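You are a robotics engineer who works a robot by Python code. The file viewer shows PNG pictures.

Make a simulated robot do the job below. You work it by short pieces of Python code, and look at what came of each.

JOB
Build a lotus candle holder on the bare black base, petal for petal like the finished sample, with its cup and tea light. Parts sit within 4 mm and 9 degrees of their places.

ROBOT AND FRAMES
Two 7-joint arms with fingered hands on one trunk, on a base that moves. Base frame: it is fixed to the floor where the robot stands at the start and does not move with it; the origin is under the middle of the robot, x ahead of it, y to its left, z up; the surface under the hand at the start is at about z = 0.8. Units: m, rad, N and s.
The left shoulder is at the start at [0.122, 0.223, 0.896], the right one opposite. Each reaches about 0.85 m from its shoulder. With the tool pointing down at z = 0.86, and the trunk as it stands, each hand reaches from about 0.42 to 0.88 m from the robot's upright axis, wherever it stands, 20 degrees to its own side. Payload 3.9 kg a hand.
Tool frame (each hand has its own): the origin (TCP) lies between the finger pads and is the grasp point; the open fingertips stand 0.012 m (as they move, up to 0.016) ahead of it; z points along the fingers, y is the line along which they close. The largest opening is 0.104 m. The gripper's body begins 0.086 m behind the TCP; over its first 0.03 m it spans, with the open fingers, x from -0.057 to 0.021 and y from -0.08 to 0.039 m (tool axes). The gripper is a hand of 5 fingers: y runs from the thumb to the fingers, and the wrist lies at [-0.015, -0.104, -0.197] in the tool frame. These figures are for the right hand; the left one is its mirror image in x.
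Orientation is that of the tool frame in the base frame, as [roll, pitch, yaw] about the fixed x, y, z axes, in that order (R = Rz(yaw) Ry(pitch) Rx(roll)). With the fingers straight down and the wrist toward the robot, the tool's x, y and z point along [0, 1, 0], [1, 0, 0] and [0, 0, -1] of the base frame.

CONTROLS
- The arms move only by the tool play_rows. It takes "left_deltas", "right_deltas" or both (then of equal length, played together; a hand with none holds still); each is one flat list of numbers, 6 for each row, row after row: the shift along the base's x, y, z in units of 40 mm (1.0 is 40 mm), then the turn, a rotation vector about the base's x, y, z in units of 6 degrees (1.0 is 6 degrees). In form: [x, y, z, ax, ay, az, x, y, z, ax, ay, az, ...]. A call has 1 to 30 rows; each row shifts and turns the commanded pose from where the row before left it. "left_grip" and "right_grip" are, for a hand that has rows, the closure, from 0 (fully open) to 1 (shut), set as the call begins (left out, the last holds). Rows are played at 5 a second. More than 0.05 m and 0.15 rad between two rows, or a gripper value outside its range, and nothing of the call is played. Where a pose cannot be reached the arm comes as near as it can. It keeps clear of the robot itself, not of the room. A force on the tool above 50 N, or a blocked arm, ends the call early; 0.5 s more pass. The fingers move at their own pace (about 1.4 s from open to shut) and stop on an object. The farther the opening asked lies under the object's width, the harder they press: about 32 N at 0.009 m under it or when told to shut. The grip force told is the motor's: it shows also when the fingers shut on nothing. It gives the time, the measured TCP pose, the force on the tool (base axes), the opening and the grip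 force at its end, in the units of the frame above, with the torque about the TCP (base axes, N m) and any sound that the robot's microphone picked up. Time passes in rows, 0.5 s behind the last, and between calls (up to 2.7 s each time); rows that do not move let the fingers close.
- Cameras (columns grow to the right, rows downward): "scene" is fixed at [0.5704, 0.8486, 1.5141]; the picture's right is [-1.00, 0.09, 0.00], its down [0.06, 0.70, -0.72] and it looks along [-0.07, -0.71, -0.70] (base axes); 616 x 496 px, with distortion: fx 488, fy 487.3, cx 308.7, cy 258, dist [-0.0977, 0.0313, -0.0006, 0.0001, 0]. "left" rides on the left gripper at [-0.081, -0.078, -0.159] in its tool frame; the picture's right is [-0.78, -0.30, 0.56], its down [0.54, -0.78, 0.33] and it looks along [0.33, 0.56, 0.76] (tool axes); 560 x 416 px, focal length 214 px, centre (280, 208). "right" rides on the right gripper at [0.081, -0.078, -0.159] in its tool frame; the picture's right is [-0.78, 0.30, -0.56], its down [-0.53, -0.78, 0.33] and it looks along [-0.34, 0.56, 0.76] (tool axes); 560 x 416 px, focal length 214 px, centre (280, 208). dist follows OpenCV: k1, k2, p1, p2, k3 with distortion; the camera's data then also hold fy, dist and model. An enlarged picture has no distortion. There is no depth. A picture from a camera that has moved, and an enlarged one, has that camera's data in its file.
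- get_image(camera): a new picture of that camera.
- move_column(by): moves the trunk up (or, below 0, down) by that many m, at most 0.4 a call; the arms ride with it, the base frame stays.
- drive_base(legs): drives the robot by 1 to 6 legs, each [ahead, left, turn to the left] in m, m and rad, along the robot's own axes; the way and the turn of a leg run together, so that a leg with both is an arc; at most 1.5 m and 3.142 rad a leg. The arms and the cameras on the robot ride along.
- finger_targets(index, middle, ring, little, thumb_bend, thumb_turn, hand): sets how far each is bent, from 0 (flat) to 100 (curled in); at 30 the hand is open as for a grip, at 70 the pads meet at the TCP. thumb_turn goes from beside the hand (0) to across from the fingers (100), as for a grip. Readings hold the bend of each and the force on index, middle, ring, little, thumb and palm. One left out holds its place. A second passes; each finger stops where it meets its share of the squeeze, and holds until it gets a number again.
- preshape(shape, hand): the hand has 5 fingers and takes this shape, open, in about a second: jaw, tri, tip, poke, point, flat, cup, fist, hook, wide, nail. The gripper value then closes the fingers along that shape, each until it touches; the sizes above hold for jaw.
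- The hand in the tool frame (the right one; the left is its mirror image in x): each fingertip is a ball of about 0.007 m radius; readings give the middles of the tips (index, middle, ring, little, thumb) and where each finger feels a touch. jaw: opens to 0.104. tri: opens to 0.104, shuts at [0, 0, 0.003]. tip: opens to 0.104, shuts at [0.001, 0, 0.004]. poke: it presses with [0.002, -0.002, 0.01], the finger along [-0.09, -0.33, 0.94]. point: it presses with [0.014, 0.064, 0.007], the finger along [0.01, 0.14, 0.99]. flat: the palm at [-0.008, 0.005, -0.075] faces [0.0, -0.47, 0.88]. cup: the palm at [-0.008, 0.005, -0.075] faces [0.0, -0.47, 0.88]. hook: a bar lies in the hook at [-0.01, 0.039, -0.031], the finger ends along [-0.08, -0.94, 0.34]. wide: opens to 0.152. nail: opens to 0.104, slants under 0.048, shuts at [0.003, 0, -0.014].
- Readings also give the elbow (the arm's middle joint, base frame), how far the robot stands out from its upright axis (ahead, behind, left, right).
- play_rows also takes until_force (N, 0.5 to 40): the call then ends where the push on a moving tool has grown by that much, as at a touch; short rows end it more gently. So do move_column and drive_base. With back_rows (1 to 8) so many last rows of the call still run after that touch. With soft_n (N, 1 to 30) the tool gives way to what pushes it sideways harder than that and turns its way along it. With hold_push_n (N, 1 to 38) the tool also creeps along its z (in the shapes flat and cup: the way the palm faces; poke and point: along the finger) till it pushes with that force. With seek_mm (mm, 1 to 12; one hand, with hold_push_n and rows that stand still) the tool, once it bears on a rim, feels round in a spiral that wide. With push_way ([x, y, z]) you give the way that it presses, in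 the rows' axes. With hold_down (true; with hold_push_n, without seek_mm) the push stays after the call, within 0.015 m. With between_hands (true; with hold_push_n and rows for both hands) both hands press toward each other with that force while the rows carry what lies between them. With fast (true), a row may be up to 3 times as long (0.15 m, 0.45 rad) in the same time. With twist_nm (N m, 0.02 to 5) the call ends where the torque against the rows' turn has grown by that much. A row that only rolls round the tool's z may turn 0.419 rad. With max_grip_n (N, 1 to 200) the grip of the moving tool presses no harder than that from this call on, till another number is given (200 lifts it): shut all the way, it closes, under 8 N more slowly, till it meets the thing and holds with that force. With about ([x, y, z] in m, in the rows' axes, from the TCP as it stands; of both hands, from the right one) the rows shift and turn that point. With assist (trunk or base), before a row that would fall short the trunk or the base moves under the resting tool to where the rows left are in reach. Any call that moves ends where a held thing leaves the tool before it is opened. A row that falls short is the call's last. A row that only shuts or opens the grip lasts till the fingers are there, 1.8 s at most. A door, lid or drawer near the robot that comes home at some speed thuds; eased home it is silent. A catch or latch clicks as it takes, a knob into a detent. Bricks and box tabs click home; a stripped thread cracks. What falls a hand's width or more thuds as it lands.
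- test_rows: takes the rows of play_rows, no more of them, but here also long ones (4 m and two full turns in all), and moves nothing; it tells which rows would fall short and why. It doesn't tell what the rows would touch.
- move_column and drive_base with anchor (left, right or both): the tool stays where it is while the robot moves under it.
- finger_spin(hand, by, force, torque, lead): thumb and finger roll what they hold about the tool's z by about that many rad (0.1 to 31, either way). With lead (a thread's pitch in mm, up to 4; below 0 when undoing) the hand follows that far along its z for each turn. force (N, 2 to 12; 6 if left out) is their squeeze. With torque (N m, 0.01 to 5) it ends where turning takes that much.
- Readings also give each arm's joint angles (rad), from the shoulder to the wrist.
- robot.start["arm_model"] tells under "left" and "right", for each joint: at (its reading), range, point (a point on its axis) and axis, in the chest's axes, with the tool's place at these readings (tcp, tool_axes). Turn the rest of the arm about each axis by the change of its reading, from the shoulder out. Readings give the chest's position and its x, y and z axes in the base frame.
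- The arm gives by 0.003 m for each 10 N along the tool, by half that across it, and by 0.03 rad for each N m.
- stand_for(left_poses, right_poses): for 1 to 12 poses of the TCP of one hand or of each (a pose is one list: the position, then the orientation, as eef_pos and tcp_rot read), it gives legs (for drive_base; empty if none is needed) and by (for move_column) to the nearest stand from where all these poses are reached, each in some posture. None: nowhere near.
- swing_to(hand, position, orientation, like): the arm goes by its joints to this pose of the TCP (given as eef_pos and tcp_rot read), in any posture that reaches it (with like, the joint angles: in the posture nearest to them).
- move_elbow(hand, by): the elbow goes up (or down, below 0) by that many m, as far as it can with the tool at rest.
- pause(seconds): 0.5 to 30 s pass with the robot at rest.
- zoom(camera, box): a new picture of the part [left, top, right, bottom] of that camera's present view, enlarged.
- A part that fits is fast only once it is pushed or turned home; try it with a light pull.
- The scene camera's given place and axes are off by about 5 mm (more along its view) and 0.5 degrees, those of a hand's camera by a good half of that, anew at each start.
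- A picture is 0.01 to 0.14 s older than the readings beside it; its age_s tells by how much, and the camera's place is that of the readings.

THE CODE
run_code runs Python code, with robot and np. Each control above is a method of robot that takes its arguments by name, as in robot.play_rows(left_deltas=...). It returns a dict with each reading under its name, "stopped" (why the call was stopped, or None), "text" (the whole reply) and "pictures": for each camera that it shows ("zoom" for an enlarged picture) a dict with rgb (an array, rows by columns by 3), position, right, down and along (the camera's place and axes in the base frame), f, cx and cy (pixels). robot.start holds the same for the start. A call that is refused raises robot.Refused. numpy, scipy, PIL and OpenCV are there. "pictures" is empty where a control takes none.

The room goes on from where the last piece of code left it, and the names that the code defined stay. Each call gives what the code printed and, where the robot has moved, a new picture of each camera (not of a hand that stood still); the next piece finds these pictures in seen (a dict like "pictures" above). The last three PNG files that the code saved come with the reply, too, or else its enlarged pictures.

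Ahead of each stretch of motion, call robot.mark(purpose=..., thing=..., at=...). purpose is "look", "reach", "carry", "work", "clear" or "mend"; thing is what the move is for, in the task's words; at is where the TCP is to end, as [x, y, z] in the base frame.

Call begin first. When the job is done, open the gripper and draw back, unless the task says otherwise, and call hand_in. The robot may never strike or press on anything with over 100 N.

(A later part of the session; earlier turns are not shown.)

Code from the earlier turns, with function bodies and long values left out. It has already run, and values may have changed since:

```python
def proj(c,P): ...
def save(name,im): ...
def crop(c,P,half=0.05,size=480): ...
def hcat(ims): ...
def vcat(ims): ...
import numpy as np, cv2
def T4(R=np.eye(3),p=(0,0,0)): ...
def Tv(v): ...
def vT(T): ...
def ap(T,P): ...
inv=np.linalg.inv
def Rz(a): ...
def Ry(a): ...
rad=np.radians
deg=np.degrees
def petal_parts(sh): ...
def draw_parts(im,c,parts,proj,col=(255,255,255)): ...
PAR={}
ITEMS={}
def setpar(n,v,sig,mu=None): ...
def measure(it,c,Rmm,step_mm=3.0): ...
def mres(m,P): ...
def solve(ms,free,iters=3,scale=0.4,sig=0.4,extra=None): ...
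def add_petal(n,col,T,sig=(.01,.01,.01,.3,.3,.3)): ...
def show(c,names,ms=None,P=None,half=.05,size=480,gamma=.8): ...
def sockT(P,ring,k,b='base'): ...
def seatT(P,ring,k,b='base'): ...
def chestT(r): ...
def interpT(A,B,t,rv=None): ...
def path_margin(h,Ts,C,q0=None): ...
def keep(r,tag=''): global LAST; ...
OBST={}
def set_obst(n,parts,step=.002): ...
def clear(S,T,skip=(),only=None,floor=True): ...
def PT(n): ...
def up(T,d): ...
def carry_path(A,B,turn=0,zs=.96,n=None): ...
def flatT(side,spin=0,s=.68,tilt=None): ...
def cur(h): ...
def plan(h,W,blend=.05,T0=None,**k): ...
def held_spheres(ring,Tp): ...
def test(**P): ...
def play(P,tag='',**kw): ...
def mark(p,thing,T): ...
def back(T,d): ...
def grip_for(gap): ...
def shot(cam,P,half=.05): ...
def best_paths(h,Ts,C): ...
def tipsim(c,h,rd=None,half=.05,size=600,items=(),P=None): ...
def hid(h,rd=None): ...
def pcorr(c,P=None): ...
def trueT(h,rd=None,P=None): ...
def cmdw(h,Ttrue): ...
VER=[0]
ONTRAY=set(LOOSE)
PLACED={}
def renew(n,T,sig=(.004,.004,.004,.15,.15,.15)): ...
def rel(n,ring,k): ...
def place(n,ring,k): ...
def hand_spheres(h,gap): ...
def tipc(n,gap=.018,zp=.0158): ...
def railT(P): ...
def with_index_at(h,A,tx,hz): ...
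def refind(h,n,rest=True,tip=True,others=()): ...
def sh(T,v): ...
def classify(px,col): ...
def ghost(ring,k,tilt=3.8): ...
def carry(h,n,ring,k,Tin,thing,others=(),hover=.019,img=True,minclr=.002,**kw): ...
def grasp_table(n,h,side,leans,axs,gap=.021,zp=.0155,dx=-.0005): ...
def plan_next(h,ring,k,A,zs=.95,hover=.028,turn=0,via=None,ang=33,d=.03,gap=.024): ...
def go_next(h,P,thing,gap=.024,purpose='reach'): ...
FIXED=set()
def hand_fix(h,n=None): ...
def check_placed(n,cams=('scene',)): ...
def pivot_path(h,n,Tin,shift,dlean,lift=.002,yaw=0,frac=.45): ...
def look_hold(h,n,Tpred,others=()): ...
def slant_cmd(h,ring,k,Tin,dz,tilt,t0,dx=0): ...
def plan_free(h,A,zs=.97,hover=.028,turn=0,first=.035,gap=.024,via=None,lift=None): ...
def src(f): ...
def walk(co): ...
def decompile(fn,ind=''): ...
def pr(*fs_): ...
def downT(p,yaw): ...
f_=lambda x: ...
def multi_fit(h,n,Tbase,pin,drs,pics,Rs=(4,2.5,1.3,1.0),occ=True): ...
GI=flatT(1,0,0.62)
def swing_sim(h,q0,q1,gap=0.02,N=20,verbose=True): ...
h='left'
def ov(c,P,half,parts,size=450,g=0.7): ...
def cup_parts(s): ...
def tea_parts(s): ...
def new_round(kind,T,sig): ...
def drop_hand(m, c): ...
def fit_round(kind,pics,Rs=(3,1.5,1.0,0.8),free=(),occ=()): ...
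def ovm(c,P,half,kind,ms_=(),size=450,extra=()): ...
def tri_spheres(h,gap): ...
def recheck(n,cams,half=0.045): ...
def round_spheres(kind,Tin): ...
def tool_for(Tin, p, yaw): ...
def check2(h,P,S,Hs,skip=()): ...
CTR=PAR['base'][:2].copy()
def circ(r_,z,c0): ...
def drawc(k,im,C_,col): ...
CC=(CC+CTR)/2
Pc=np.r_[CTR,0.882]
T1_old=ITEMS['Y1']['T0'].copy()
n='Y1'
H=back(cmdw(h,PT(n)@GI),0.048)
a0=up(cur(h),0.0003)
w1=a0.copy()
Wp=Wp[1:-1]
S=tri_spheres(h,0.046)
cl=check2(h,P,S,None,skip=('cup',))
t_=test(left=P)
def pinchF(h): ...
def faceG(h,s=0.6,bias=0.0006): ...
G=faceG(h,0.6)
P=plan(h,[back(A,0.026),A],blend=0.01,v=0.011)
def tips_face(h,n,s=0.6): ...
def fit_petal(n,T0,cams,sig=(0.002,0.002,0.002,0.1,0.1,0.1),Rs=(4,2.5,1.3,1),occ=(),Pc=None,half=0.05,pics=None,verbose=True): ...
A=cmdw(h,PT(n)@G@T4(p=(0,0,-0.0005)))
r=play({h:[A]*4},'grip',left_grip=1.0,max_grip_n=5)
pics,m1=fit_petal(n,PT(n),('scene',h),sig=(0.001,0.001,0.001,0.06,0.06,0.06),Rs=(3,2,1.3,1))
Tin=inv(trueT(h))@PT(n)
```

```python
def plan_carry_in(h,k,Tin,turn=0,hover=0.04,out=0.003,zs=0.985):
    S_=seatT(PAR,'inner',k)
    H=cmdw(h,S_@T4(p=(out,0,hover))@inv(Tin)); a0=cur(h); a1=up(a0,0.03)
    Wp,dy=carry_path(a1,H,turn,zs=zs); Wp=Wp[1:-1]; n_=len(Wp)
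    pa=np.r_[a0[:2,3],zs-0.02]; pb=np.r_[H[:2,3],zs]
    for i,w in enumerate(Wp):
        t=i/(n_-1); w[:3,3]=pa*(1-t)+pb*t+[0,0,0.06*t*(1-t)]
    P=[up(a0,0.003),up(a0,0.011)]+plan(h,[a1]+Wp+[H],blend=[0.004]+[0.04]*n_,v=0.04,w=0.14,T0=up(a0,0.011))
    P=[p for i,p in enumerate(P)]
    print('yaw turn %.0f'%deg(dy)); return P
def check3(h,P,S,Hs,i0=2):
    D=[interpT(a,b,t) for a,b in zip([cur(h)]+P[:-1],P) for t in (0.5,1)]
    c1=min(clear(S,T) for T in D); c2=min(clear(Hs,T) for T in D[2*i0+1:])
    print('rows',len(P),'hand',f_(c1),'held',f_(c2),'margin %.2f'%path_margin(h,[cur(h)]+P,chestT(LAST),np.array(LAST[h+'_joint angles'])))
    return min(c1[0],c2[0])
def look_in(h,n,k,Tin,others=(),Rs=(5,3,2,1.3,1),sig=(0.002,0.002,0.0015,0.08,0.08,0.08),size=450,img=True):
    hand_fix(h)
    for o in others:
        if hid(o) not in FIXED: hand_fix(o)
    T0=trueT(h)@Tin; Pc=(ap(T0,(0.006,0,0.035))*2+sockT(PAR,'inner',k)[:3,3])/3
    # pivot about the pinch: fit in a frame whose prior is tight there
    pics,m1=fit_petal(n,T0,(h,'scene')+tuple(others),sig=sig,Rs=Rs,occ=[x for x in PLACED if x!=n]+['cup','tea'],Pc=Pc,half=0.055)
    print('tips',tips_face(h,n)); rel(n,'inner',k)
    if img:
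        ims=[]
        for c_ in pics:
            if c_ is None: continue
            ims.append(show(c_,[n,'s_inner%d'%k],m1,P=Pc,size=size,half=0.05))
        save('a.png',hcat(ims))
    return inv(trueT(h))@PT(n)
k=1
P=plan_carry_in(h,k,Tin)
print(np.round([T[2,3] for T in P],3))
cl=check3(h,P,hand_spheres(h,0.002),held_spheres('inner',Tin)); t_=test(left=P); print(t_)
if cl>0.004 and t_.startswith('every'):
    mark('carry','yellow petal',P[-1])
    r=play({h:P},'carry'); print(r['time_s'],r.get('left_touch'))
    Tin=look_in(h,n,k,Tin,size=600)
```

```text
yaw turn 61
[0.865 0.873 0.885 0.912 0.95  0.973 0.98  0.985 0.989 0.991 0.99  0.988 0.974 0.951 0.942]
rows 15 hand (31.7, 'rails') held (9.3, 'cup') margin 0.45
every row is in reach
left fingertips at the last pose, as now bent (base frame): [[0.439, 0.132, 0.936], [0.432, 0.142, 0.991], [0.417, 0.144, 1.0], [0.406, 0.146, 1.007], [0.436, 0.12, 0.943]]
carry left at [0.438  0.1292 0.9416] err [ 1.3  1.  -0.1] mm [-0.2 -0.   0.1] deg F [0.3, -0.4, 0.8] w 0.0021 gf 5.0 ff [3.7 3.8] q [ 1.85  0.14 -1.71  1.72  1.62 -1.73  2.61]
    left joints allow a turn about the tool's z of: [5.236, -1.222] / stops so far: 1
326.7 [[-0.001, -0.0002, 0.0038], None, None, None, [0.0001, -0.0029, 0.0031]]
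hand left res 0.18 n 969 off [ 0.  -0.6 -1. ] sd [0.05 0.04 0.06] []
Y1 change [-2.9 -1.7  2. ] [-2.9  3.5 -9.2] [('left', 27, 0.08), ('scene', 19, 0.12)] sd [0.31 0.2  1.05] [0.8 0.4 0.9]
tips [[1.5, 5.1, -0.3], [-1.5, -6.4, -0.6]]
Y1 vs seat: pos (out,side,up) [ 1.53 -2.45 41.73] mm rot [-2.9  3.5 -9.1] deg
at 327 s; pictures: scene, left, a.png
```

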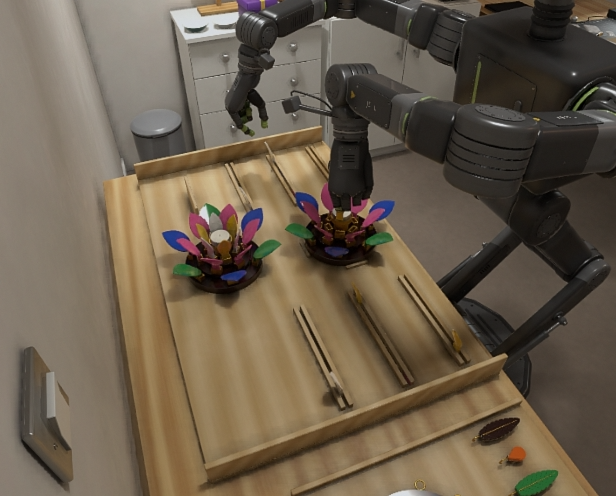

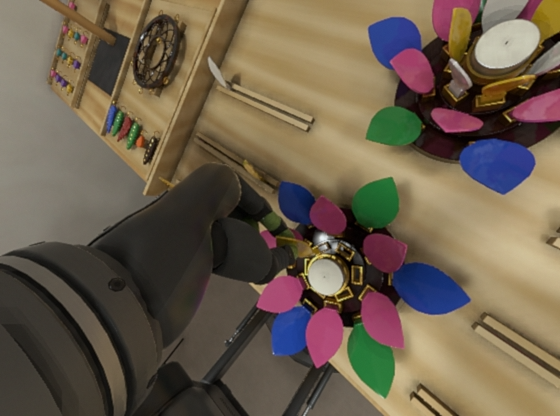

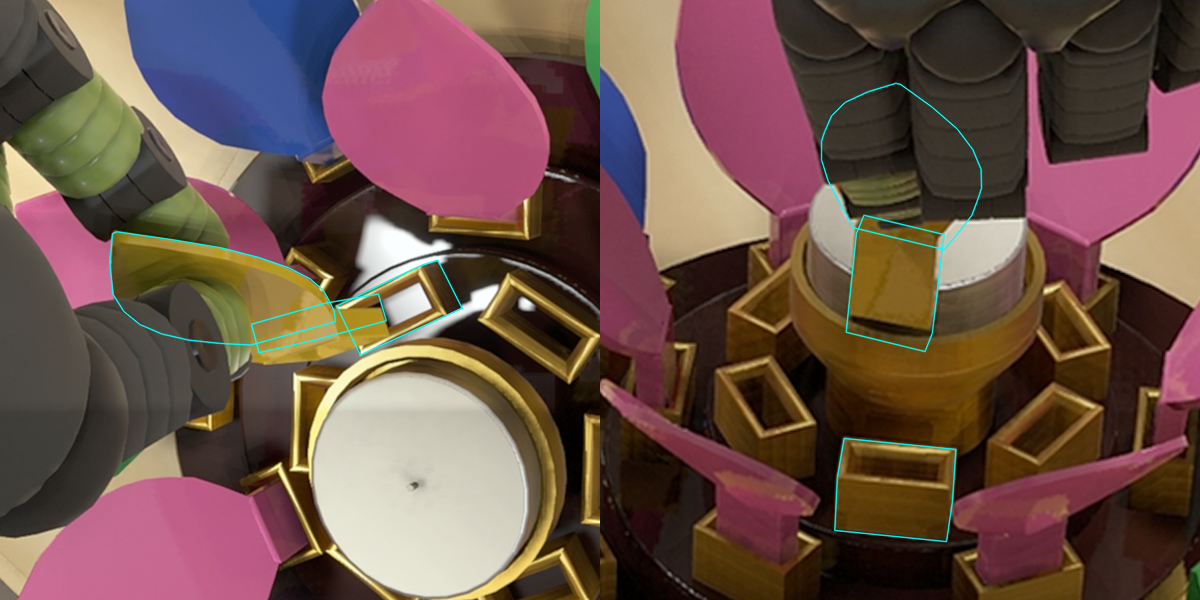

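```python
def pinch_item(n,Tpet,pin,sig,col='keep'):
    # petal pose = small shift and turn about the pinch point
    VER[0]+=1; nm='%s_v%d'%(n,VER[0]); c0=ITEMS[n].get('col0',ITEMS[n]['col'])
    setpar(nm,np.zeros(6),np.array(sig)); Tp=Tpet@T4(p=pin); Tb=T4(p=-np.array(pin))
    it=dict(name=nm,col=c0 if col=='keep' else col,col0=c0,T0=Tpet.copy(),deps=[nm,'sh_inner'])
    it['T']=lambda P:Tp@Tv(P[nm])@Tb; it['fn']=lambda P:[ap(it['T'](P),p) for p in petal_parts(P['sh_inner'])]
    ITEMS[nm]=it; ITEMS[n]=it; return it
def hidden_by_hand(h,c,X,gap=0.002,pad=0.001):
    cc=pcorr(c); S=hand_spheres(h,gap); Cc=ap(trueT(h),S[:,:3]); o=np.array(cc['position'])
    D=X-o; L=np.linalg.norm(D,axis=1); U=D/L[:,None]
    ok=np.linalg.norm(Cc-o,axis=1)>0.075
    t=(Cc[ok]-o)@U.T; d2=((Cc[ok]-o)**2).sum(1)[:,None]-t**2
    return ((d2<(S[ok,3][:,None]+pad)**2)&(t<L[None]-0.002)).any(0)
def meas_vis(it,c,Rmm,h,step=1.2,gap=0.002):
    m=measure(it,c,Rmm,step)
    if m is None: return None
    V=np.vstack(it['fn'](PAR)); X=V[m['I']]*(1-m['t'][:,None])+V[m['J']]*m['t'][:,None]
    kp=~hidden_by_hand(h,c,X,gap); o=dict(m)
    for k_ in ('I','J','t','q','N'): o[k_]=m[k_][kp]
    return o if kp.sum()>=5 else None
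def fit_held(h,n,Tpet,pics,starts,occ=(),sig=(0.0007,0.001,0.001,0.06,0.1,0.08),Rs=(2.5,1.5,1.0,0.7),col=None,gap=0.002):
    pin=ap(inv(Tpet)@trueT(h),np.array(LAST[h+'_fingertips'])[[0,4]].mean(0)); out=[]
    for st in starts:
        it=pinch_item(n,Tpet,pin,sig,col); it['occ']=list(occ); PAR[it['name']][3:]=rad(np.array(st,float))
        for Rmm in Rs:
            m1=[m for m in (meas_vis(it,c_,Rmm,h,gap=gap) for c_ in pics if c_ is not None) if m]
            if not m1: break
            r_=solve(m1,[it['name']],2,scale=Rmm/4,extra=[])
        sc=sum(np.exp(-(mres(m,PAR)/0.2)**2).sum() for m in m1)
        out.append((sc,st,it,m1,PAR[it['name']].copy()))
    out.sort(key=lambda x:-x[0])
    for sc,st,it,m1,v in out[:3]: print('  score %.0f'%sc,st,(v[:3]*1000).round(1),deg(v[3:]).round(1),[(m['c']['name'],len(m['I']),round(float(np.median(abs(mres(m,PAR)))),2)) for m in m1])
    ITEMS[n]=out[0][2]; return out[0][3]
Tin0=inv(trueT(h))@cmdw(h,np.eye(4))*0  if False else None
Tnom=seatT(PAR,'inner',1)@T4(p=(0.003,0,0.04)); 
Tnom=T4(p=cur(h)[:3,3]-P[-1][:3,3])@Tnom
Pc=ap(Tnom,(0.005,0,0.025))
pics=[shot(c_,Pc,0.045) for c_ in (h,'scene')]
m1=fit_held(h,n,Tnom,pics,[(a,b,c_) for a in (-3,1) for b in (0,4,8) for c_ in (-5,0)],occ=list(PLACED))
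rel(n,'inner',1); print(tips_face(h,n))
def show2(c_,n,m1,Pc,half=0.04,size=600,extra=(),g=0.7,line=True):
    k=crop(pcorr(c_),Pc,half,size); im=(255*((k['rgb']/255.)**g)).astype(np.uint8); cc=pcorr(c_)
    if line: draw_parts(im,k,ITEMS[n]['fn'](PAR)+list(extra),proj,(0,255,255))
    for m in m1:
        if m['c'] is c_:
            for q in (m['q']-[cc['cx'],cc['cy']])*k['f']/cc['f']+[k['cx'],k['cy']]: cv2.circle(im,(int(q[0]*16),int(q[1]*16)),18,(255,0,0),-1,cv2.LINE_AA,4)
    return im
save('a.png',vcat([hcat([show2(c_,n,m1,Pc,0.035) for c_ in pics]),hcat([show2(c_,n,[],Pc,0.035,line=False) for c_ in pics])]))
```

```text
score 68 (-3, 8, -5) [-0.4 -0.9  2.3] [-1.7  6.2 -5.5] [('left', 65, 0.1), ('scene', 47, 0.08)]
  score 66 (-3, 8, 0) [-0.4 -0.9  2.2] [-1.8  6.3 -5.5] [('left', 65, 0.09), ('scene', 47, 0.09)]
  score 65 (-3, 4, 0) [-0.1 -0.1  0.5] [-2.8  6.3 -5.5] [('left', 66, 0.08), ('scene', 47, 0.25)]
Y1 vs seat: pos (out,side,up) [-1.75 -2.4  43.43] mm rot [-1.7  6.2 -5.5] deg
[[1.7, 6.4, -0.0], [-0.6, -5.2, 0.3]]
at 327 s; pictures: a.png
```

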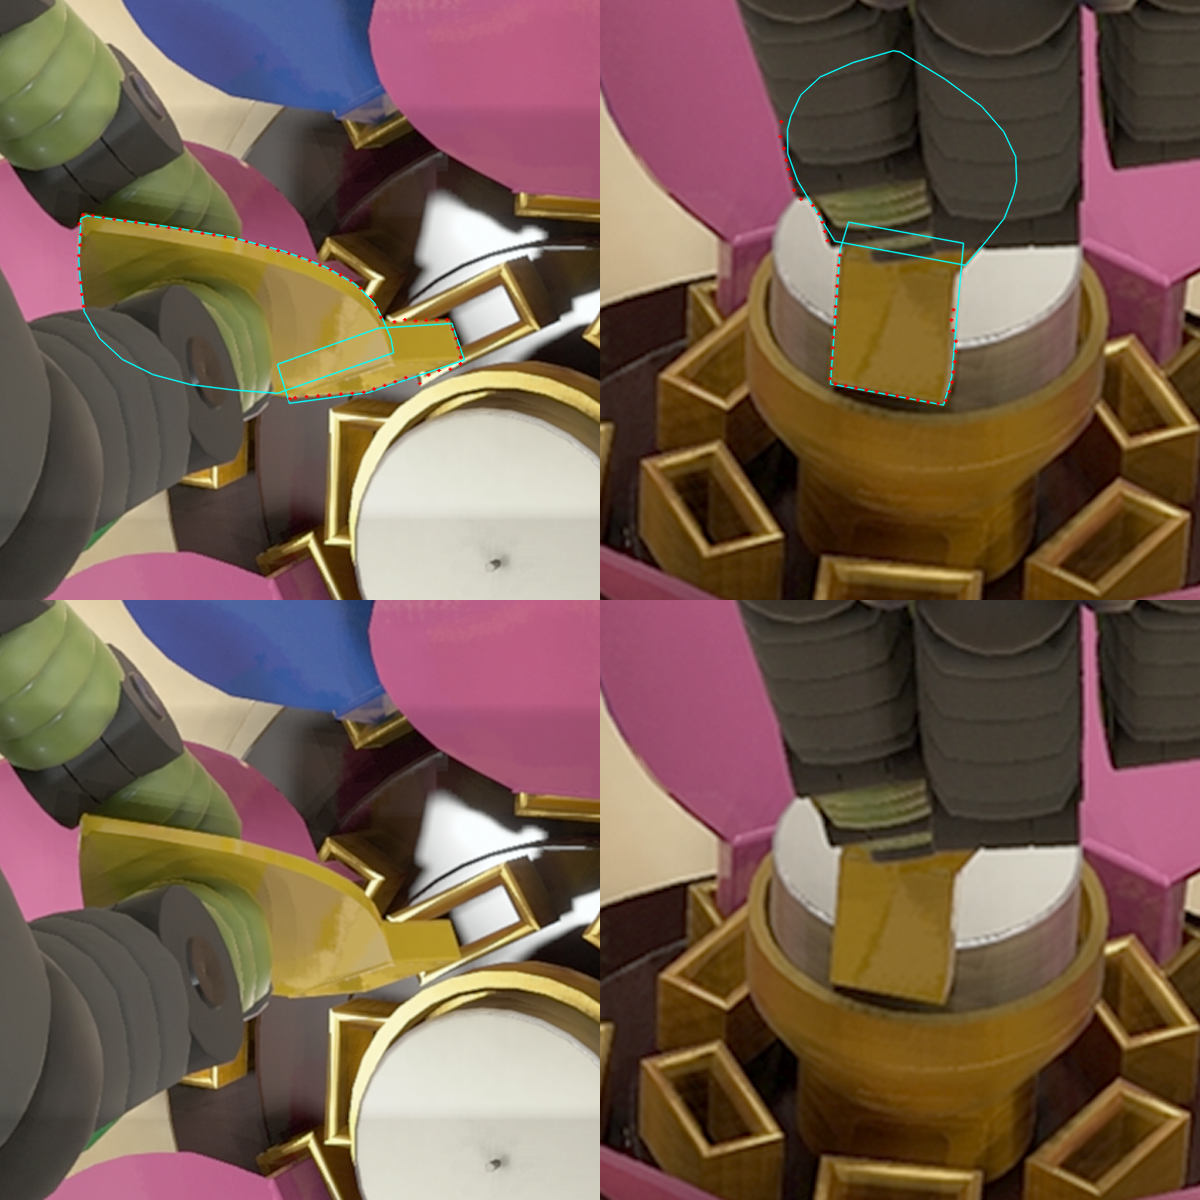

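```python
Tin=inv(trueT(h))@PT(n)
TOPI=PAR['geo'][5]-PAR['seat'][2]
def in_cmd(h,k,Tin,dz,tilt=1.5,out=0.0):
    return cmdw(h,seatT(PAR,'inner',k)@T4(p=(out,0,dz))@T4(p=(0,0,0.005))@T4(Ry(rad(tilt)))@T4(p=(0,0,-0.005))@inv(Tin))
def refit_in(h,n,k,Tin,others=(),starts=((0,0,0),),size=500,sig=(0.0007,0.0007,0.001,0.04,0.05,0.05),Rs=(2.0,1.3,1.0,0.7),socket_occ=False,gap=0.002):
    hand_fix(h)
    for o in others:
        if hid(o) not in FIXED: hand_fix(o)
    T0=trueT(h)@Tin; Pc=ap(T0,(0.005,0,0.022))
    pics=[shot(c_,Pc,0.048) for c_ in (h,'scene')+tuple(others)]
    occ=[x for x in PLACED if x!=n]+['cup','tea']+['s_inner%d'%i for i in range(6) if i!=k]
    m1=fit_held(h,n,T0,pics,starts,occ=occ,sig=sig,Rs=Rs,gap=gap)
    v=rel(n,'inner',k); print('tips',tips_face(h,n))
    save('a.png',hcat([show2(c_,n,m1,Pc,0.04,size,extra=ITEMS['s_inner%d'%k]['fn'](PAR)) for c_ in pics if c_ is not None]))
    return inv(trueT(h))@PT(n),v
def align_in(h,n,k,Tin,thing,dz=None):
    dz=TOPI+0.004 if dz is None else dz
    W=[in_cmd(h,k,Tin,0.037,2,0.002),in_cmd(h,k,Tin,0.024,1.5,0.001),in_cmd(h,k,Tin,dz)]
    P=plan(h,W,blend=0.004,v=0.009,w=0.06)
    D=trueT(h)[:3,3]-cur(h)[:3,3]; Hs=held_spheres('inner',Tin); S=hand_spheres(h,0.002)
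    Dd=[T4(p=D)@interpT(a,b,t) for a,b in zip([cur(h)]+P[:-1],P) for t in (0.5,1)]
    c1=min(clear(S,T) for T in Dd); c2=min(clear(Hs,T) for T in Dd); t_=test(**{h:P})
    print('rows',len(P),'hand',f_(c1),'held',f_(c2),t_[:60])
    if min(c1[0],c2[0])<0.002 or not t_.startswith('every'): print('NOT PLAYED'); return False
    mark('carry',thing,in_cmd(h,k,Tin,0))
    play({h:P},'align',until_force=2.5); return True
if align_in(h,n,k,Tin,'yellow petal'):
    Tin,v=refit_in(h,n,k,Tin,starts=((0,0,0),(0,2,0),(0,-2,0)),size=600)
```

```text
rows 7 hand (20.7, 'tea') held (3.9, 'cup') every row is in reach
left fingertips at the last pose, as n
align left at [0.4341 0.1254 0.9151] err [-1.  -1.6  0.4] mm [ 0.1  0.2 -0.4] deg F [0.4, -0.4, -0.8] w 0.0016 gf 5.3 ff [3.5 3.6] q [ 1.82  0.06 -1.77  1.67  1.62 -1.77  2.73]
    left joints allow a turn about the tool's z of: [2.094, -1.047] / stops so far: 1
hand left res 0.21 n 836 off [-0.2  0.3 -0.6] sd [0.04 0.03 0.06] []
  score 90 (0, 0, 0) [ 0.1 -0.   0.1] [-0.1 -0.2 -0.4] [('left', 65, 0.08), ('scene', 61, 0.08)]
  score 89 (0, -2, 0) [ 0.1 -0.   0.1] [-0.  -0.3 -0.5] [('left', 65, 0.08), ('scene', 61, 0.08)]
  score 77 (0, 2, 0) [-0.   0.3 -0.7] [-0.3  0.7  0.4] [('left', 65, 0.13), ('scene', 61, 0.09)]
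Y1 vs seat: pos (out,side,up) [-0.98  0.66 15.03] mm rot [ 0.   1.4 -0.7] deg
tips [[1.8, 6.4, 0.1], [-0.6, -5.2, 0.4]]
at 329 s; pictures: scene, left, a.png
```

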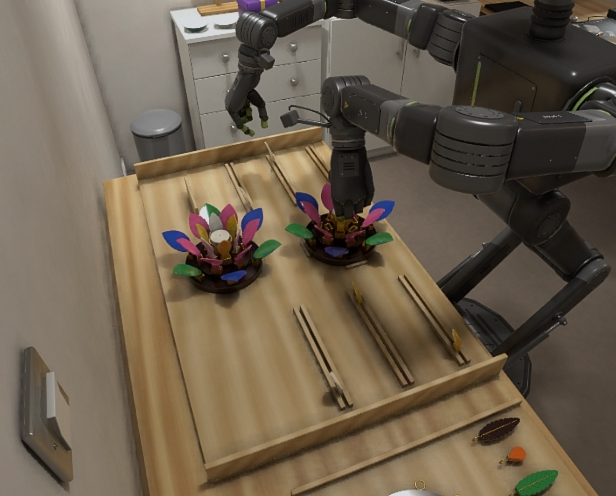

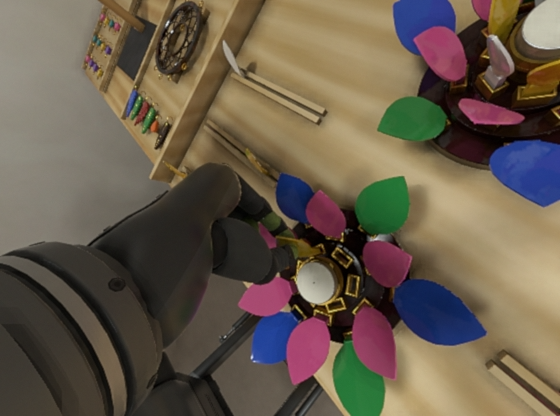

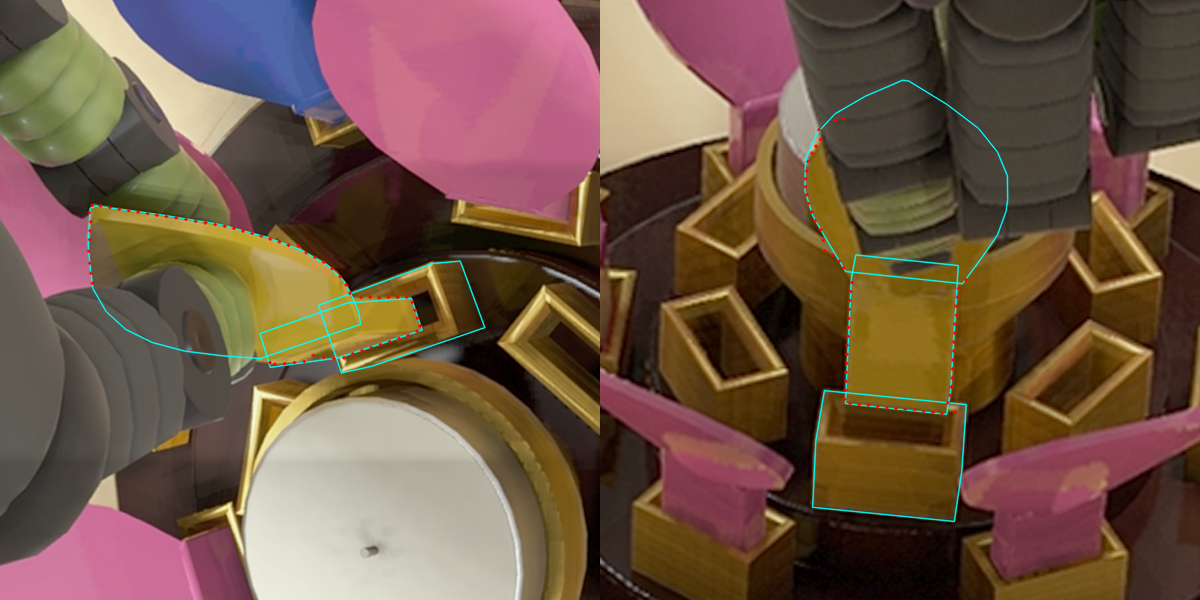

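```python
def insert_in(h,n,k,Tin,thing,others=(),gain=0.8,force=2.0):
    v=vT(inv(seatT(PAR,'inner',k))@PT(n))
    S_=seatT(PAR,'inner',k); keepoff=(S_[:3,0]*v[0]+S_[:3,1]*v[1])*(1-gain)
    P=[T4(p=keepoff)@in_cmd(h,k,Tin,dz,tl) for dz,tl in ((TOPI+0.0025,1.5),(TOPI+0.0005,1.5),(TOPI-0.0015,1.5),(TOPI-0.004,2),(0.0045,2),(0.002,2.3),(0.0005,2.5),(-0.0007,2.5))]
    mark('carry',thing,P[-2])
    r=play({h:P},'insert',until_force=force); print(r['time_s'],r.get(h+'_touch'))
    it_sel=None
    return refit_in(h,n,k,Tin,others=others,starts=((0,0,0),(0,2,0),(0,-2,0)))
Tin,v=insert_in(h,n,k,Tin,'yellow petal')
```

```text
insert left at [0.4355 0.1276 0.8989] err [ 0.7  0.8 -0.2] mm [ 0.1 -0.   0.5] deg F [-0.7, 0.4, 1.3] w 0.0010 gf 5.4 ff [3.7 4.1] q [ 1.79  0.06 -1.8   1.66  1.61 -1.73  2.74]
    left joints allow a turn about the tool's z of: [2.094, -1.047] / stops so far: 1
330.7 [[-0.001, -0.0006, 0.0024], None, None, None, [-0.0006, -0.0028, 0.0022]]
hand left res 0.21 n 796 off [-0.4 -0.5 -1.4] sd [0.04 0.03 0.06] []
  score 68 (0, 0, 0) [-0.3 -0.3  0.1] [ 1.1  0.  -0.3] [('left', 59, 0.06), ('scene', 48, 0.14)]
  score 67 (0, 2, 0) [-0.6 -0.2 -0.4] [0.8 1.3 0.9] [('left', 60, 0.1), ('scene', 49, 0.07)]
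  score 54 (0, -2, 0) [ 0.2 -0.2 -0.5] [ 0.3 -1.5 -3. ] [('left', 61, 0.06), ('scene', 54, 0.38)]
Y1 vs seat: pos (out,side,up) [-0.19 -0.02  0.16] mm rot [1.2 2.4 0.1] deg
tips [[0.7, 6.8, -0.5], [-0.8, -5.9, 0.5]]
at 331 s; pictures: scene, left, a.png
```

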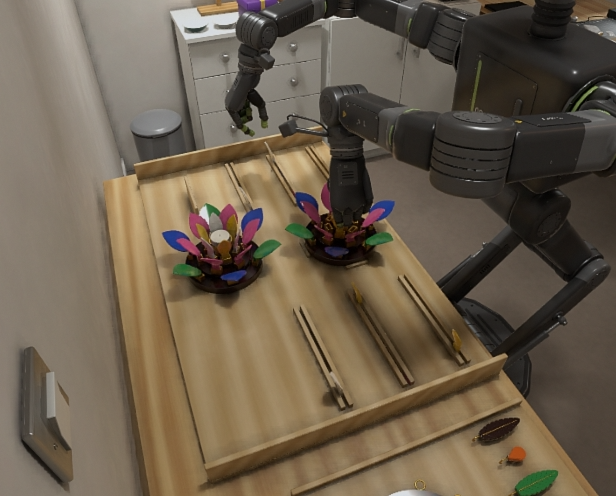

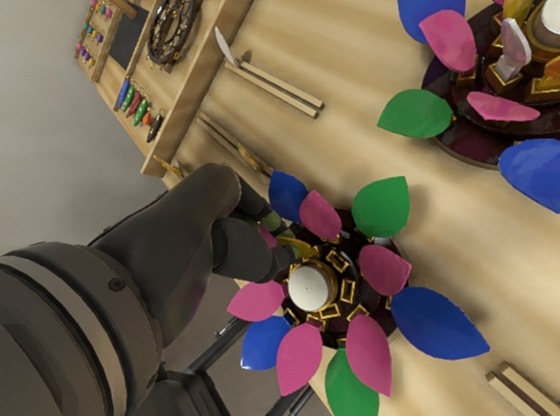

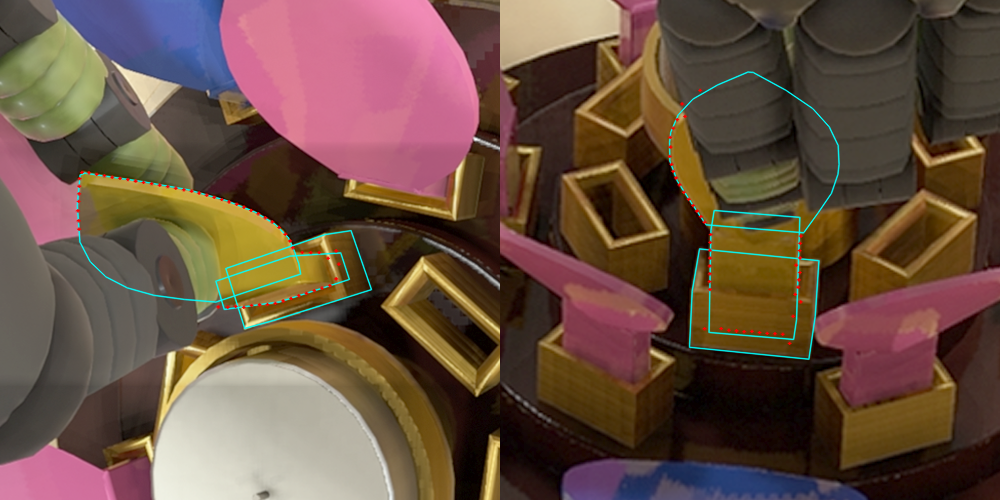

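```python
place('Y1','inner',1)
Geq=inv(Tin); d=vT(inv(faceG(h,0.6,0))@Geq); print((d[:3]*1000).round(1),deg(d[3:]).round(1))
def faceG2(h,s=0.6,bias=0.0006,pitch=-4.0,yaw=4.0):
    # hand turned about the pinch so that the blade already lies as it settles
    sg=1 if h=='left' else -1
    F=flatT(1,0,s)@T4(p=(0,-bias,0.0035)); c=F[:3,3]
    return T4(p=c)@T4(Ry(rad(pitch))@Rz(rad(sg*yaw)))@T4(p=-c)@F@inv(pinchF(h))
d=vT(inv(faceG2(h,0.6,0))@Geq); print((d[:3]*1000).round(1),deg(d[3:]).round(1))
G=faceG2(h)
def plan_out(h,n,H,turn=0,zs=0.965,gap=0.014,via=None,d=0.034):
    Tp=PT(n); a=PAR['sh_inner'][3]; dv=Tp[:3,:3]@np.array([np.sin(a+0.03),0,np.cos(a+0.03)])
    a0=cur(h); a1=T4(p=dv*d)@a0
    Wp,dy=carry_path(a1,H,turn,zs=zs); Wp=Wp[1:-1]; n_=len(Wp)
    pa=a1[:3,3]+dv*0.02; pb=H[:3,3]-H[:3,2]*0.02
    for i,w in enumerate(Wp):
        t=i/(n_-1); w[:3,3]=pa*(1-t)+pb*t; w[2,3]+=4*t*(1-t)*max(0.0,zs-(pa[2]+pb[2])/2)
        if via is not None: w[:3,3]+=4*t*(1-t)*np.array(via)
    P=[a0,a0]+plan(h,[a1]+Wp+[H],blend=[0.008]+[0.035]*n_,v=0.042,w=0.145)
    D=trueT(h)[:3,3]-a0[:3,3]; S=hand_spheres(h,gap)
    Dd=[T4(p=D)@interpT(a,b,t) for a,b in zip(P[1:-1],P[2:]) for t in (0.33,0.66,1)]
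    c=[clear(S,T) for T in Dd]
    print('yaw turn %.0f rows %d'%(deg(dy),len(P)),'first',[f_(x) for x in c[:9:2]],'later',f_(min(c[9:])),'margin %.2f'%path_margin(h,P[1:],chestT(LAST),np.array(LAST[h+'_joint angles'])))
    return P,min(c)[0]
for n2 in ('Y3','W1'):
    A=cmdw(h,PT(n2)@G); H=back(A,0.042)
    P,cl=plan_out(h,'Y1',H); print(n2,test(left=P)[:300])
    print([(m,b,q[-1].round(2)) for m,b,q,_ in best_paths(h,[H,A],chestT(LAST))])
```

```text
[1.6 1.2 0.2] [-4.2 -0.8 -8.3]
[1.4 1.6 0.3] [-0.3  0.7 -4.5]
yaw turn -65 rows 14 first [(3.7, 'Y1'), (4.0, 'Y1'), (8.3, 'Y1'), (22.0, 'Y1'), (41.2, 'Y1')] later (18.2, 'Y3') margin 0.14
Y3 every row is in reach
left fingertips at the last pose, as now bent (base frame): [[0.294, 0.397, 0.897], [0.298, 0.41, 0.958], [0.291, 0.425, 0.966], [0.287, 0.436, 0.971], [0.282, 0.393, 0.902]]
[(0.13, 0, array([-0.89,  1.91,  0.62,  2.39, -2.12,  1.05, -1.81])), (0.13, 1, array([-0.89,  1.91,  0.62,  2.39,  1.02, -1.05,  1.33])), (0.13, 2, array([ 0.64,  1.26, -0.72,  2.39, -2.18,  1.47, -2.1 ])), (0.13, 3, array([ 0.64,  1.26, -0.72,  2.39,  0.96, -1.47,  1.04]))]
yaw turn -64 rows 14 first [(3.7, 'Y1'), (4.0, 'Y1'), (8.3, 'Y1'), (22.2, 'Y1'), (42.0, 'Y1')] later (18.2, 'W1') margin 0.30
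W1 every row is in reach
left fingertips at the last pose, as now bent (base frame): [[0.506, 0.455, 0.897], [0.51, 0.468, 0.958], [0.503, 0.482, 0.966], [0.499, 0.493, 0.971], [0.495, 0.451, 0.902]]
[(0.81, 3, array([ 1.58,  0.84, -1.68,  1.54,  1.23, -1.15,  0.85])), (0.69, 2, array([ 1.67,  0.83, -1.8 ,  1.54, -1.86,  1.09, -2.27])), (0.07, 0, array([-1.08,  2.5 ,  0.67,  1.54, -1.53,  0.72, -2.21])), (0.07, 1, array([-1.08,  2.5 ,  0.67,  1.54,  1.62, -0.72,  0.93]))]
at 331 s; pictures: scene
```

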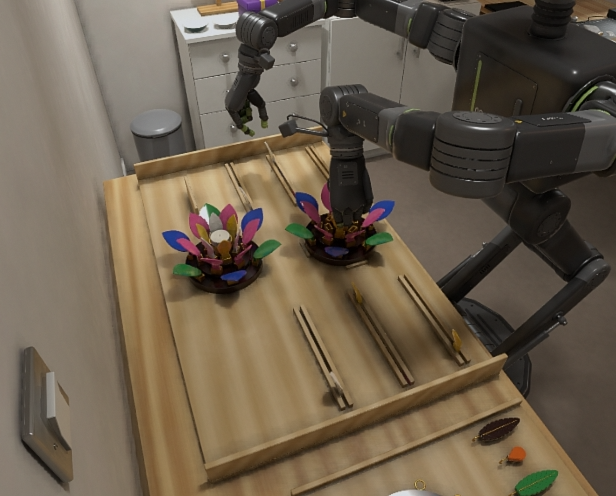

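```python
G=faceG2(h,yaw=6.0)
n='Y3'
A=cmdw(h,PT(n)@G); H=back(A,0.042)
P,cl=plan_out(h,'Y1',H)
Bk=seatT(PAR,'inner',5)@T4(p=(0,0,0.04))@G
Wc,_=carry_path(up(A,0.03),Bk,0,zs=0.98)
t2=test(left=P+[A]+Wc+[up(Bk,-0.04)]); print(t2[:400])
if cl>0.002 and t2.startswith('every'):
    mark('reach','yellow petal',H)
    r=play({h:P},'release+go',left_grip=grip_for(0.014)); print(r['time_s'])
    hand_fix(h)
    ims=recheck(n,('scene','left')); print(PT(n))
    pics,m1=fit_petal('Y1',PT('Y1'),('scene',),sig=(0.0005,0.0005,0.001,0.03,0.04,0.03),Rs=(2,1.3,1),occ=[x for x in PLACED if x!='Y1']); rel('Y1','inner',1); set_obst('Y1',ITEMS['Y1']['fn'](PAR),0.0015)
    tp_=[shot('scene',np.r_[CTR,0.882],0.04)]
    new_round('tea',T4(p=np.r_[CC,0.874]),(0.0005,0.0005,0.002,0.02,0.02,1e-4))
    ITEMS['tea']['sel']=lambda I,J:(I>=48)&(J>=48)
    mt=fit_round('tea',tp_,Rs=(2,1.3,1,0.8),occ=list(PLACED))
    save('a.png',hcat(ims+[show(pics[0],['Y1'],m1,size=350),ovm(tp_[0],np.r_[CTR,0.882],0.04,'tea',mt,size=350)]))
```

```text
yaw turn -63 rows 14 first [(3.7, 'Y1'), (4.0, 'Y1'), (7.9, 'Y1'), (21.2, 'Y1'), (40.3, 'Y1')] later (18.2, 'Y3') margin 0.14
every row is in reach
left fingertips at the last pose, as now bent (base frame): [[0.456, 0.055, 0.897], [0.468, 0.06, 0.958], [0.476, 0.074, 0.965], [0.483, 0.083, 0.971], [0.446, 0.064, 0.901]]
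release+go left at [0.2904 0.3971 0.9035] err [ 0.2 -1.4  1.4] mm [-0.  -0.1 -0.4] deg F [0.2, -0.1, -0.2] w 0.0133 gf 0.1 ff [0. 0.] q [ 1.89  1.33 -1.92  2.38  1.16 -1.3   1.2 ]
    left joints allow a turn about the tool's z of: [4.014, -2.094] / stops so far: 1
335.5
hand left res 0.11 n 105 off [0.3 0.2 0.3] sd [0.14 0.12 0.22] []
Y3 moved [-0.1  0.1  0. ] [0.3 0.  0.5] [('scene', 11, 0.04), ('left', 34, 0.07)]
[[ 0.9623 -0.2704  0.029   0.2701]
 [ 0.2704  0.9627  0.004   0.3907]
 [-0.029   0.004   0.9996  0.8091]
 [ 0.      0.      0.      1.    ]]
Traceback (most recent call last):
  File "code172", line 13, in <module>
    pics,m1=fit_petal('Y1',PT('Y1'),('scene',),sig=(0.0005,0.0005,0.001,0.03,0.04,0.03),Rs=(2,1.3,1),occ=[x for x in PLACED if x!='Y1']); rel('Y1','inner',1); set_obst('Y1',ITEMS['Y1']['fn'](PAR),0.0015)
            ~~~~~~~~~^^^^^^^^^^^^^^^^^^^^^^^^^^^^^^^^^^^^^^^^^^^^^^^^^^^^^^^^^^^^^^^^^^^^^^^^^^^^^^^^^^^^^^^^^^^^^^^^^^^^^^^^^^^^^^^^^^^
  File "code166", line 2, in fit_petal
    renew(n,T0,sig); it=ITEMS[n]; it['occ']=list(occ)
    ~~~~~^^^^^^^^^^
  File "code44", line 4, in renew
    VER[0]+=1; nm='%s_v%d'%(n,VER[0]); ITEMS[n]=add_petal(nm,ITEMS[n]['col'],T,sig); return nm
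                                                ~~~~~~~~~^^^^^^^^^^^^^^^^^^^^^^^^^^
KeyError: None
at 336 s; pictures: scene, left, 3480_zoom.png, 3481_zoom.png, 3482_zoom.png
```

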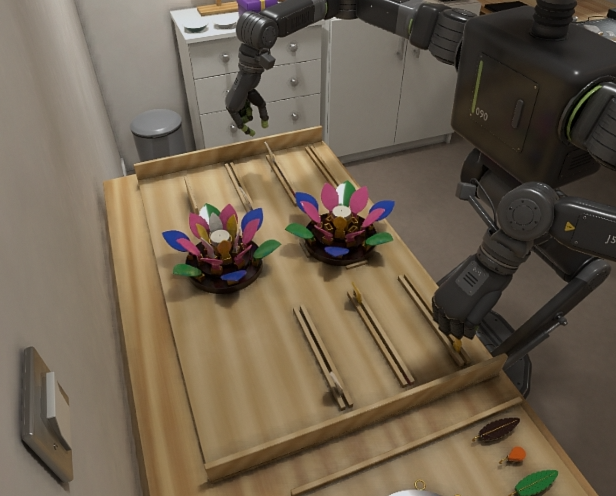

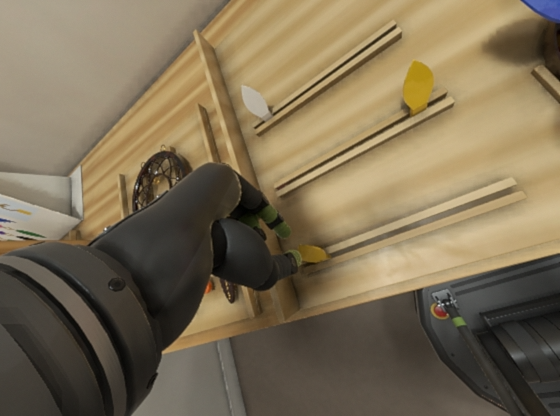

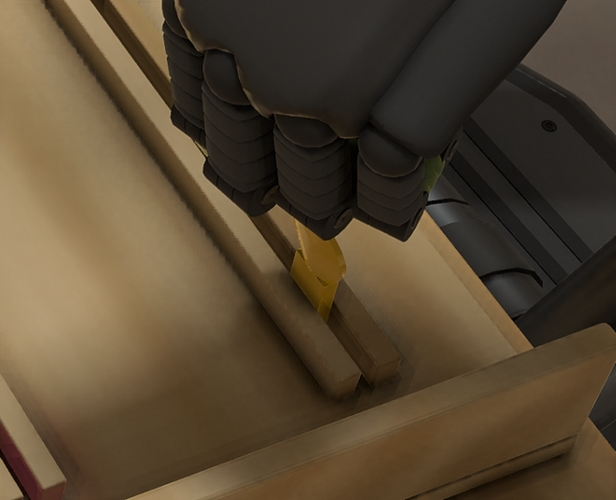

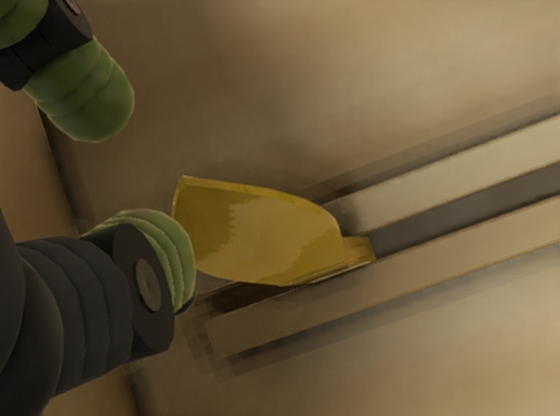

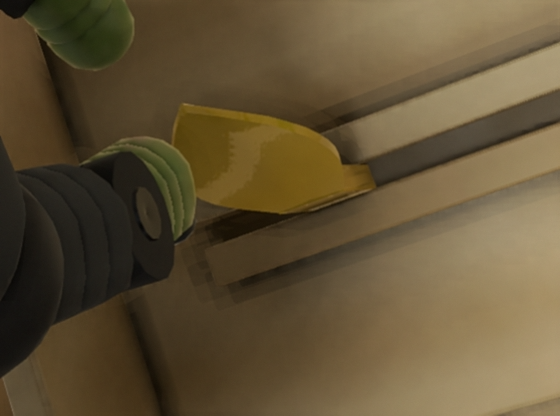

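```python
def renew(n,T,sig=(0.004,0.004,0.004,0.15,0.15,0.15)):
    VER[0]+=1; nm='%s_v%d'%(n,VER[0]); ITEMS[n]=add_petal(nm,ITEMS[n].get('col0') or ITEMS[n]['col'],T,sig); return nm
def check_inner(n,cams=('scene',),size=350):
    ring,k=PLACED[n]
    T0=seatT(PAR,ring,k)@T4(p=(0,0,0.005))@T4(Ry(rad(3)))@T4(p=(0,0,-0.005))
    Pc=ap(T0,(0.006,0,0.04)); pics=[shot(c_,Pc,0.045) for c_ in cams]
    renew(n,T0,(0.0005,0.0005,0.002,0.03,0.04,0.03)); it=ITEMS[n]; it['col0']=it['col']; it['col']=None
    it['occ']=[x for x in PLACED if x!=n]+['cup','tea']; it['sel']=lambda I,J:(I>=8)&(J>=8)
    for Rmm in (2.5,1.5,1.0,0.8):
        m1=[m for m in (measure(it,c_,Rmm,1.2) for c_ in pics if c_ is not None) if m and len(m['I'])>=6]
        if m1: solve(m1,[it['name']],3,scale=Rmm/4,extra=[])
    print([(m['c']['name'],len(m['I']),round(float(np.median(abs(mres(m,PAR)))),2)) for m in m1],end=' '); rel(n,ring,k)
    set_obst(n,it['fn'](PAR),0.0015)
    return [show2(c_,n,m1,Pc,0.04,size) for c_ in pics if c_ is not None]
ims=check_inner('Y1',size=450)
tp_=[shot('scene',np.r_[CTR,0.882],0.04)]
new_round('tea',T4(p=np.r_[CC,0.874]),(0.0005,0.0005,0.002,0.02,0.02,1e-4))
ITEMS['tea']['sel']=lambda I,J:(I>=48)&(J>=48)
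mt=fit_round('tea',tp_,Rs=(2,1.3,1,0.8),occ=list(PLACED))
save('a.png',hcat(ims+[ovm(tp_[0],np.r_[CTR,0.882],0.04,'tea',mt,size=450)]))
```

```text
[('scene', 54, 0.02)] Y1 vs seat: pos (out,side,up) [-0.24 -0.05  0.13] mm rot [0.3 2.4 0.4] deg
tea [('scene', 20, 0.05)] pos [0.4266 0.0862 0.8745] axis [0.004 0.003 1.   ] sd [0.31 0.48 0.42]
at 336 s; pictures: a.png
```

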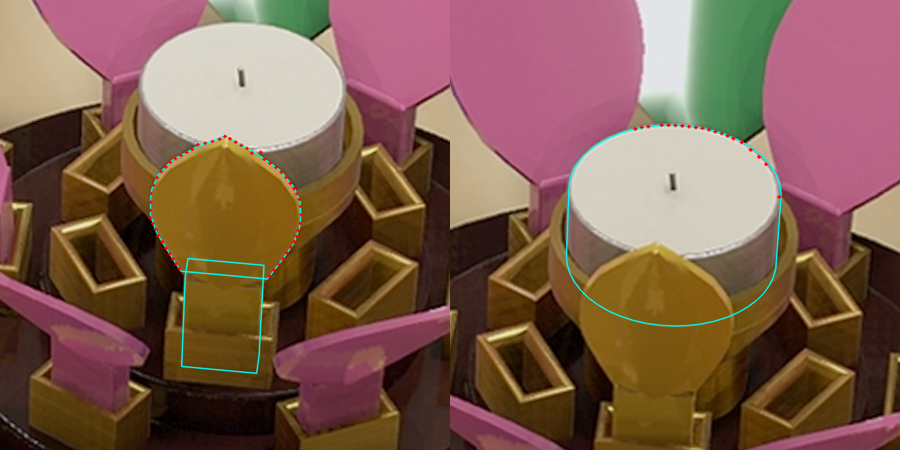

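```python
def pick_in(h,n,G,thing,cams=None,size=400):
    cams=cams or (h,'scene')
    A=cmdw(h,PT(n)@G)
    P=plan(h,[back(A,0.024),A],blend=0.01,v=0.011)
    D=trueT(h)[:3,3]-cur(h)[:3,3]
    cl=[clear(hand_spheres(h,0.014),T4(p=D)@T) for T in P]; t_=test(**{h:P}); print(len(P),f_(min(cl)),t_[:40])
    if min(cl)[0]<0.0025 or not t_.startswith('every'): print('NOT PLAYED'); return None
    mark('reach',thing,A)
    r=play({h:P},'descend',until_force=3); print(r['time_s'])
    hand_fix(h)
    T0=PT(n).copy()
    pics,m1=fit_petal(n,T0,cams[:1],sig=(0.001,0.0015,0.0003,0.02,0.03,0.02),Rs=(2.5,1.5,1))
    tp=np.array(tips_face(h,n)); print('tips',tp.tolist())
    ims=[show(c_,[n],m1,size=size,half=0.04) for c_ in pics]
    good=(not r['stopped']) and m1 and len(m1[0]['I'])>20 and np.median(abs(mres(m1[0],PAR)))<0.25 and abs(tp[:,0].mean())<4 and abs(tp[:,1].mean())<3.5
    if not good: print('not gripped'); save('a.png',hcat(ims)); return None
    A=cmdw(h,PT(n)@G)
    r=play({h:[A]*4},'grip',**{h+'_grip':1.0},max_grip_n=5); print(r['time_s'],r.get(h+'_touch'),r[h+'_finger forces'])
    ONTRAY.discard(n); OBST.pop(n,None)
    hand_fix(h)
    pics,m1=fit_petal(n,PT(n),cams[:1],sig=(0.0007,0.001,0.0003,0.03,0.05,0.04),Rs=(3,2,1.3,1))
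    print('tips',tips_face(h,n))
    save('a.png',hcat(ims+[show(c_,[n],m1,size=size,half=0.04) for c_ in pics]))
    return inv(trueT(h))@PT(n)
Tin=pick_in(h,n,G,'yellow petal')
```

```text
6 (3.6, 'Y3') every row is in reach
left fingertips at
descend left at [0.2805 0.3953 0.8641] err [-0.6  1.4  0.9] mm [-0.3 -0.   0.1] deg F [-0.3, 0.1, -0.1] w 0.0133 gf 0.0 ff [0.  0.1] q [ 1.78  1.33 -1.97  2.4   1.01 -1.23  1.28]
    left joints allow a turn about the tool's z of: [4.014, -1.745] / stops so far: 1
337.7
hand left res 0.13 n 106 off [-1.4  0.8  1.2] sd [0.12 0.11 0.2 ] []
Y3 change [0.4 0.2 0. ] [ 0.2 -0.4 -0.6] [('left', 52, 0.12)] sd [0.17 0.28 0.3 ] [0.3 0.2 0.6]
tips [[1.9, 14.3, -0.7], [-2.1, -14.5, 0.5]]
grip left at [0.28   0.3949 0.8638] err [-0.2 -0.3 -0.5] mm [0.1 0.2 0.1] deg F [0.9, 0.3, 0.0] w 0.0003 gf 4.6 ff [3.9 3.8] q [ 1.78  1.33 -1.98  2.4   0.99 -1.24  1.28]
    left joints allow a turn about the tool's z of: [4.014, -1.745] / stops so far: 1
338.9 [[-0.0005, -0.0006, 0.0043], None, None, None, [-0.0007, -0.0039, 0.0033]] [3.9, 0.0, 0.0, 0.1, 3.8, 0.0]
hand left res 0.11 n 84 off [-1.   0.8  1.5] sd [0.21 0.14 0.26] []
Y3 change [ 0.2  0.  -0. ] [ 0.  -3.4  1.3] [('left', 38, 0.11)] sd [0.19 0.29 0.3 ] [0.4 0.2 1. ]
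tips [[-1.2, 7.8, 0.8], [-0.7, -7.3, 0.1]]
at 339 s; pictures: scene, left, a.png
```

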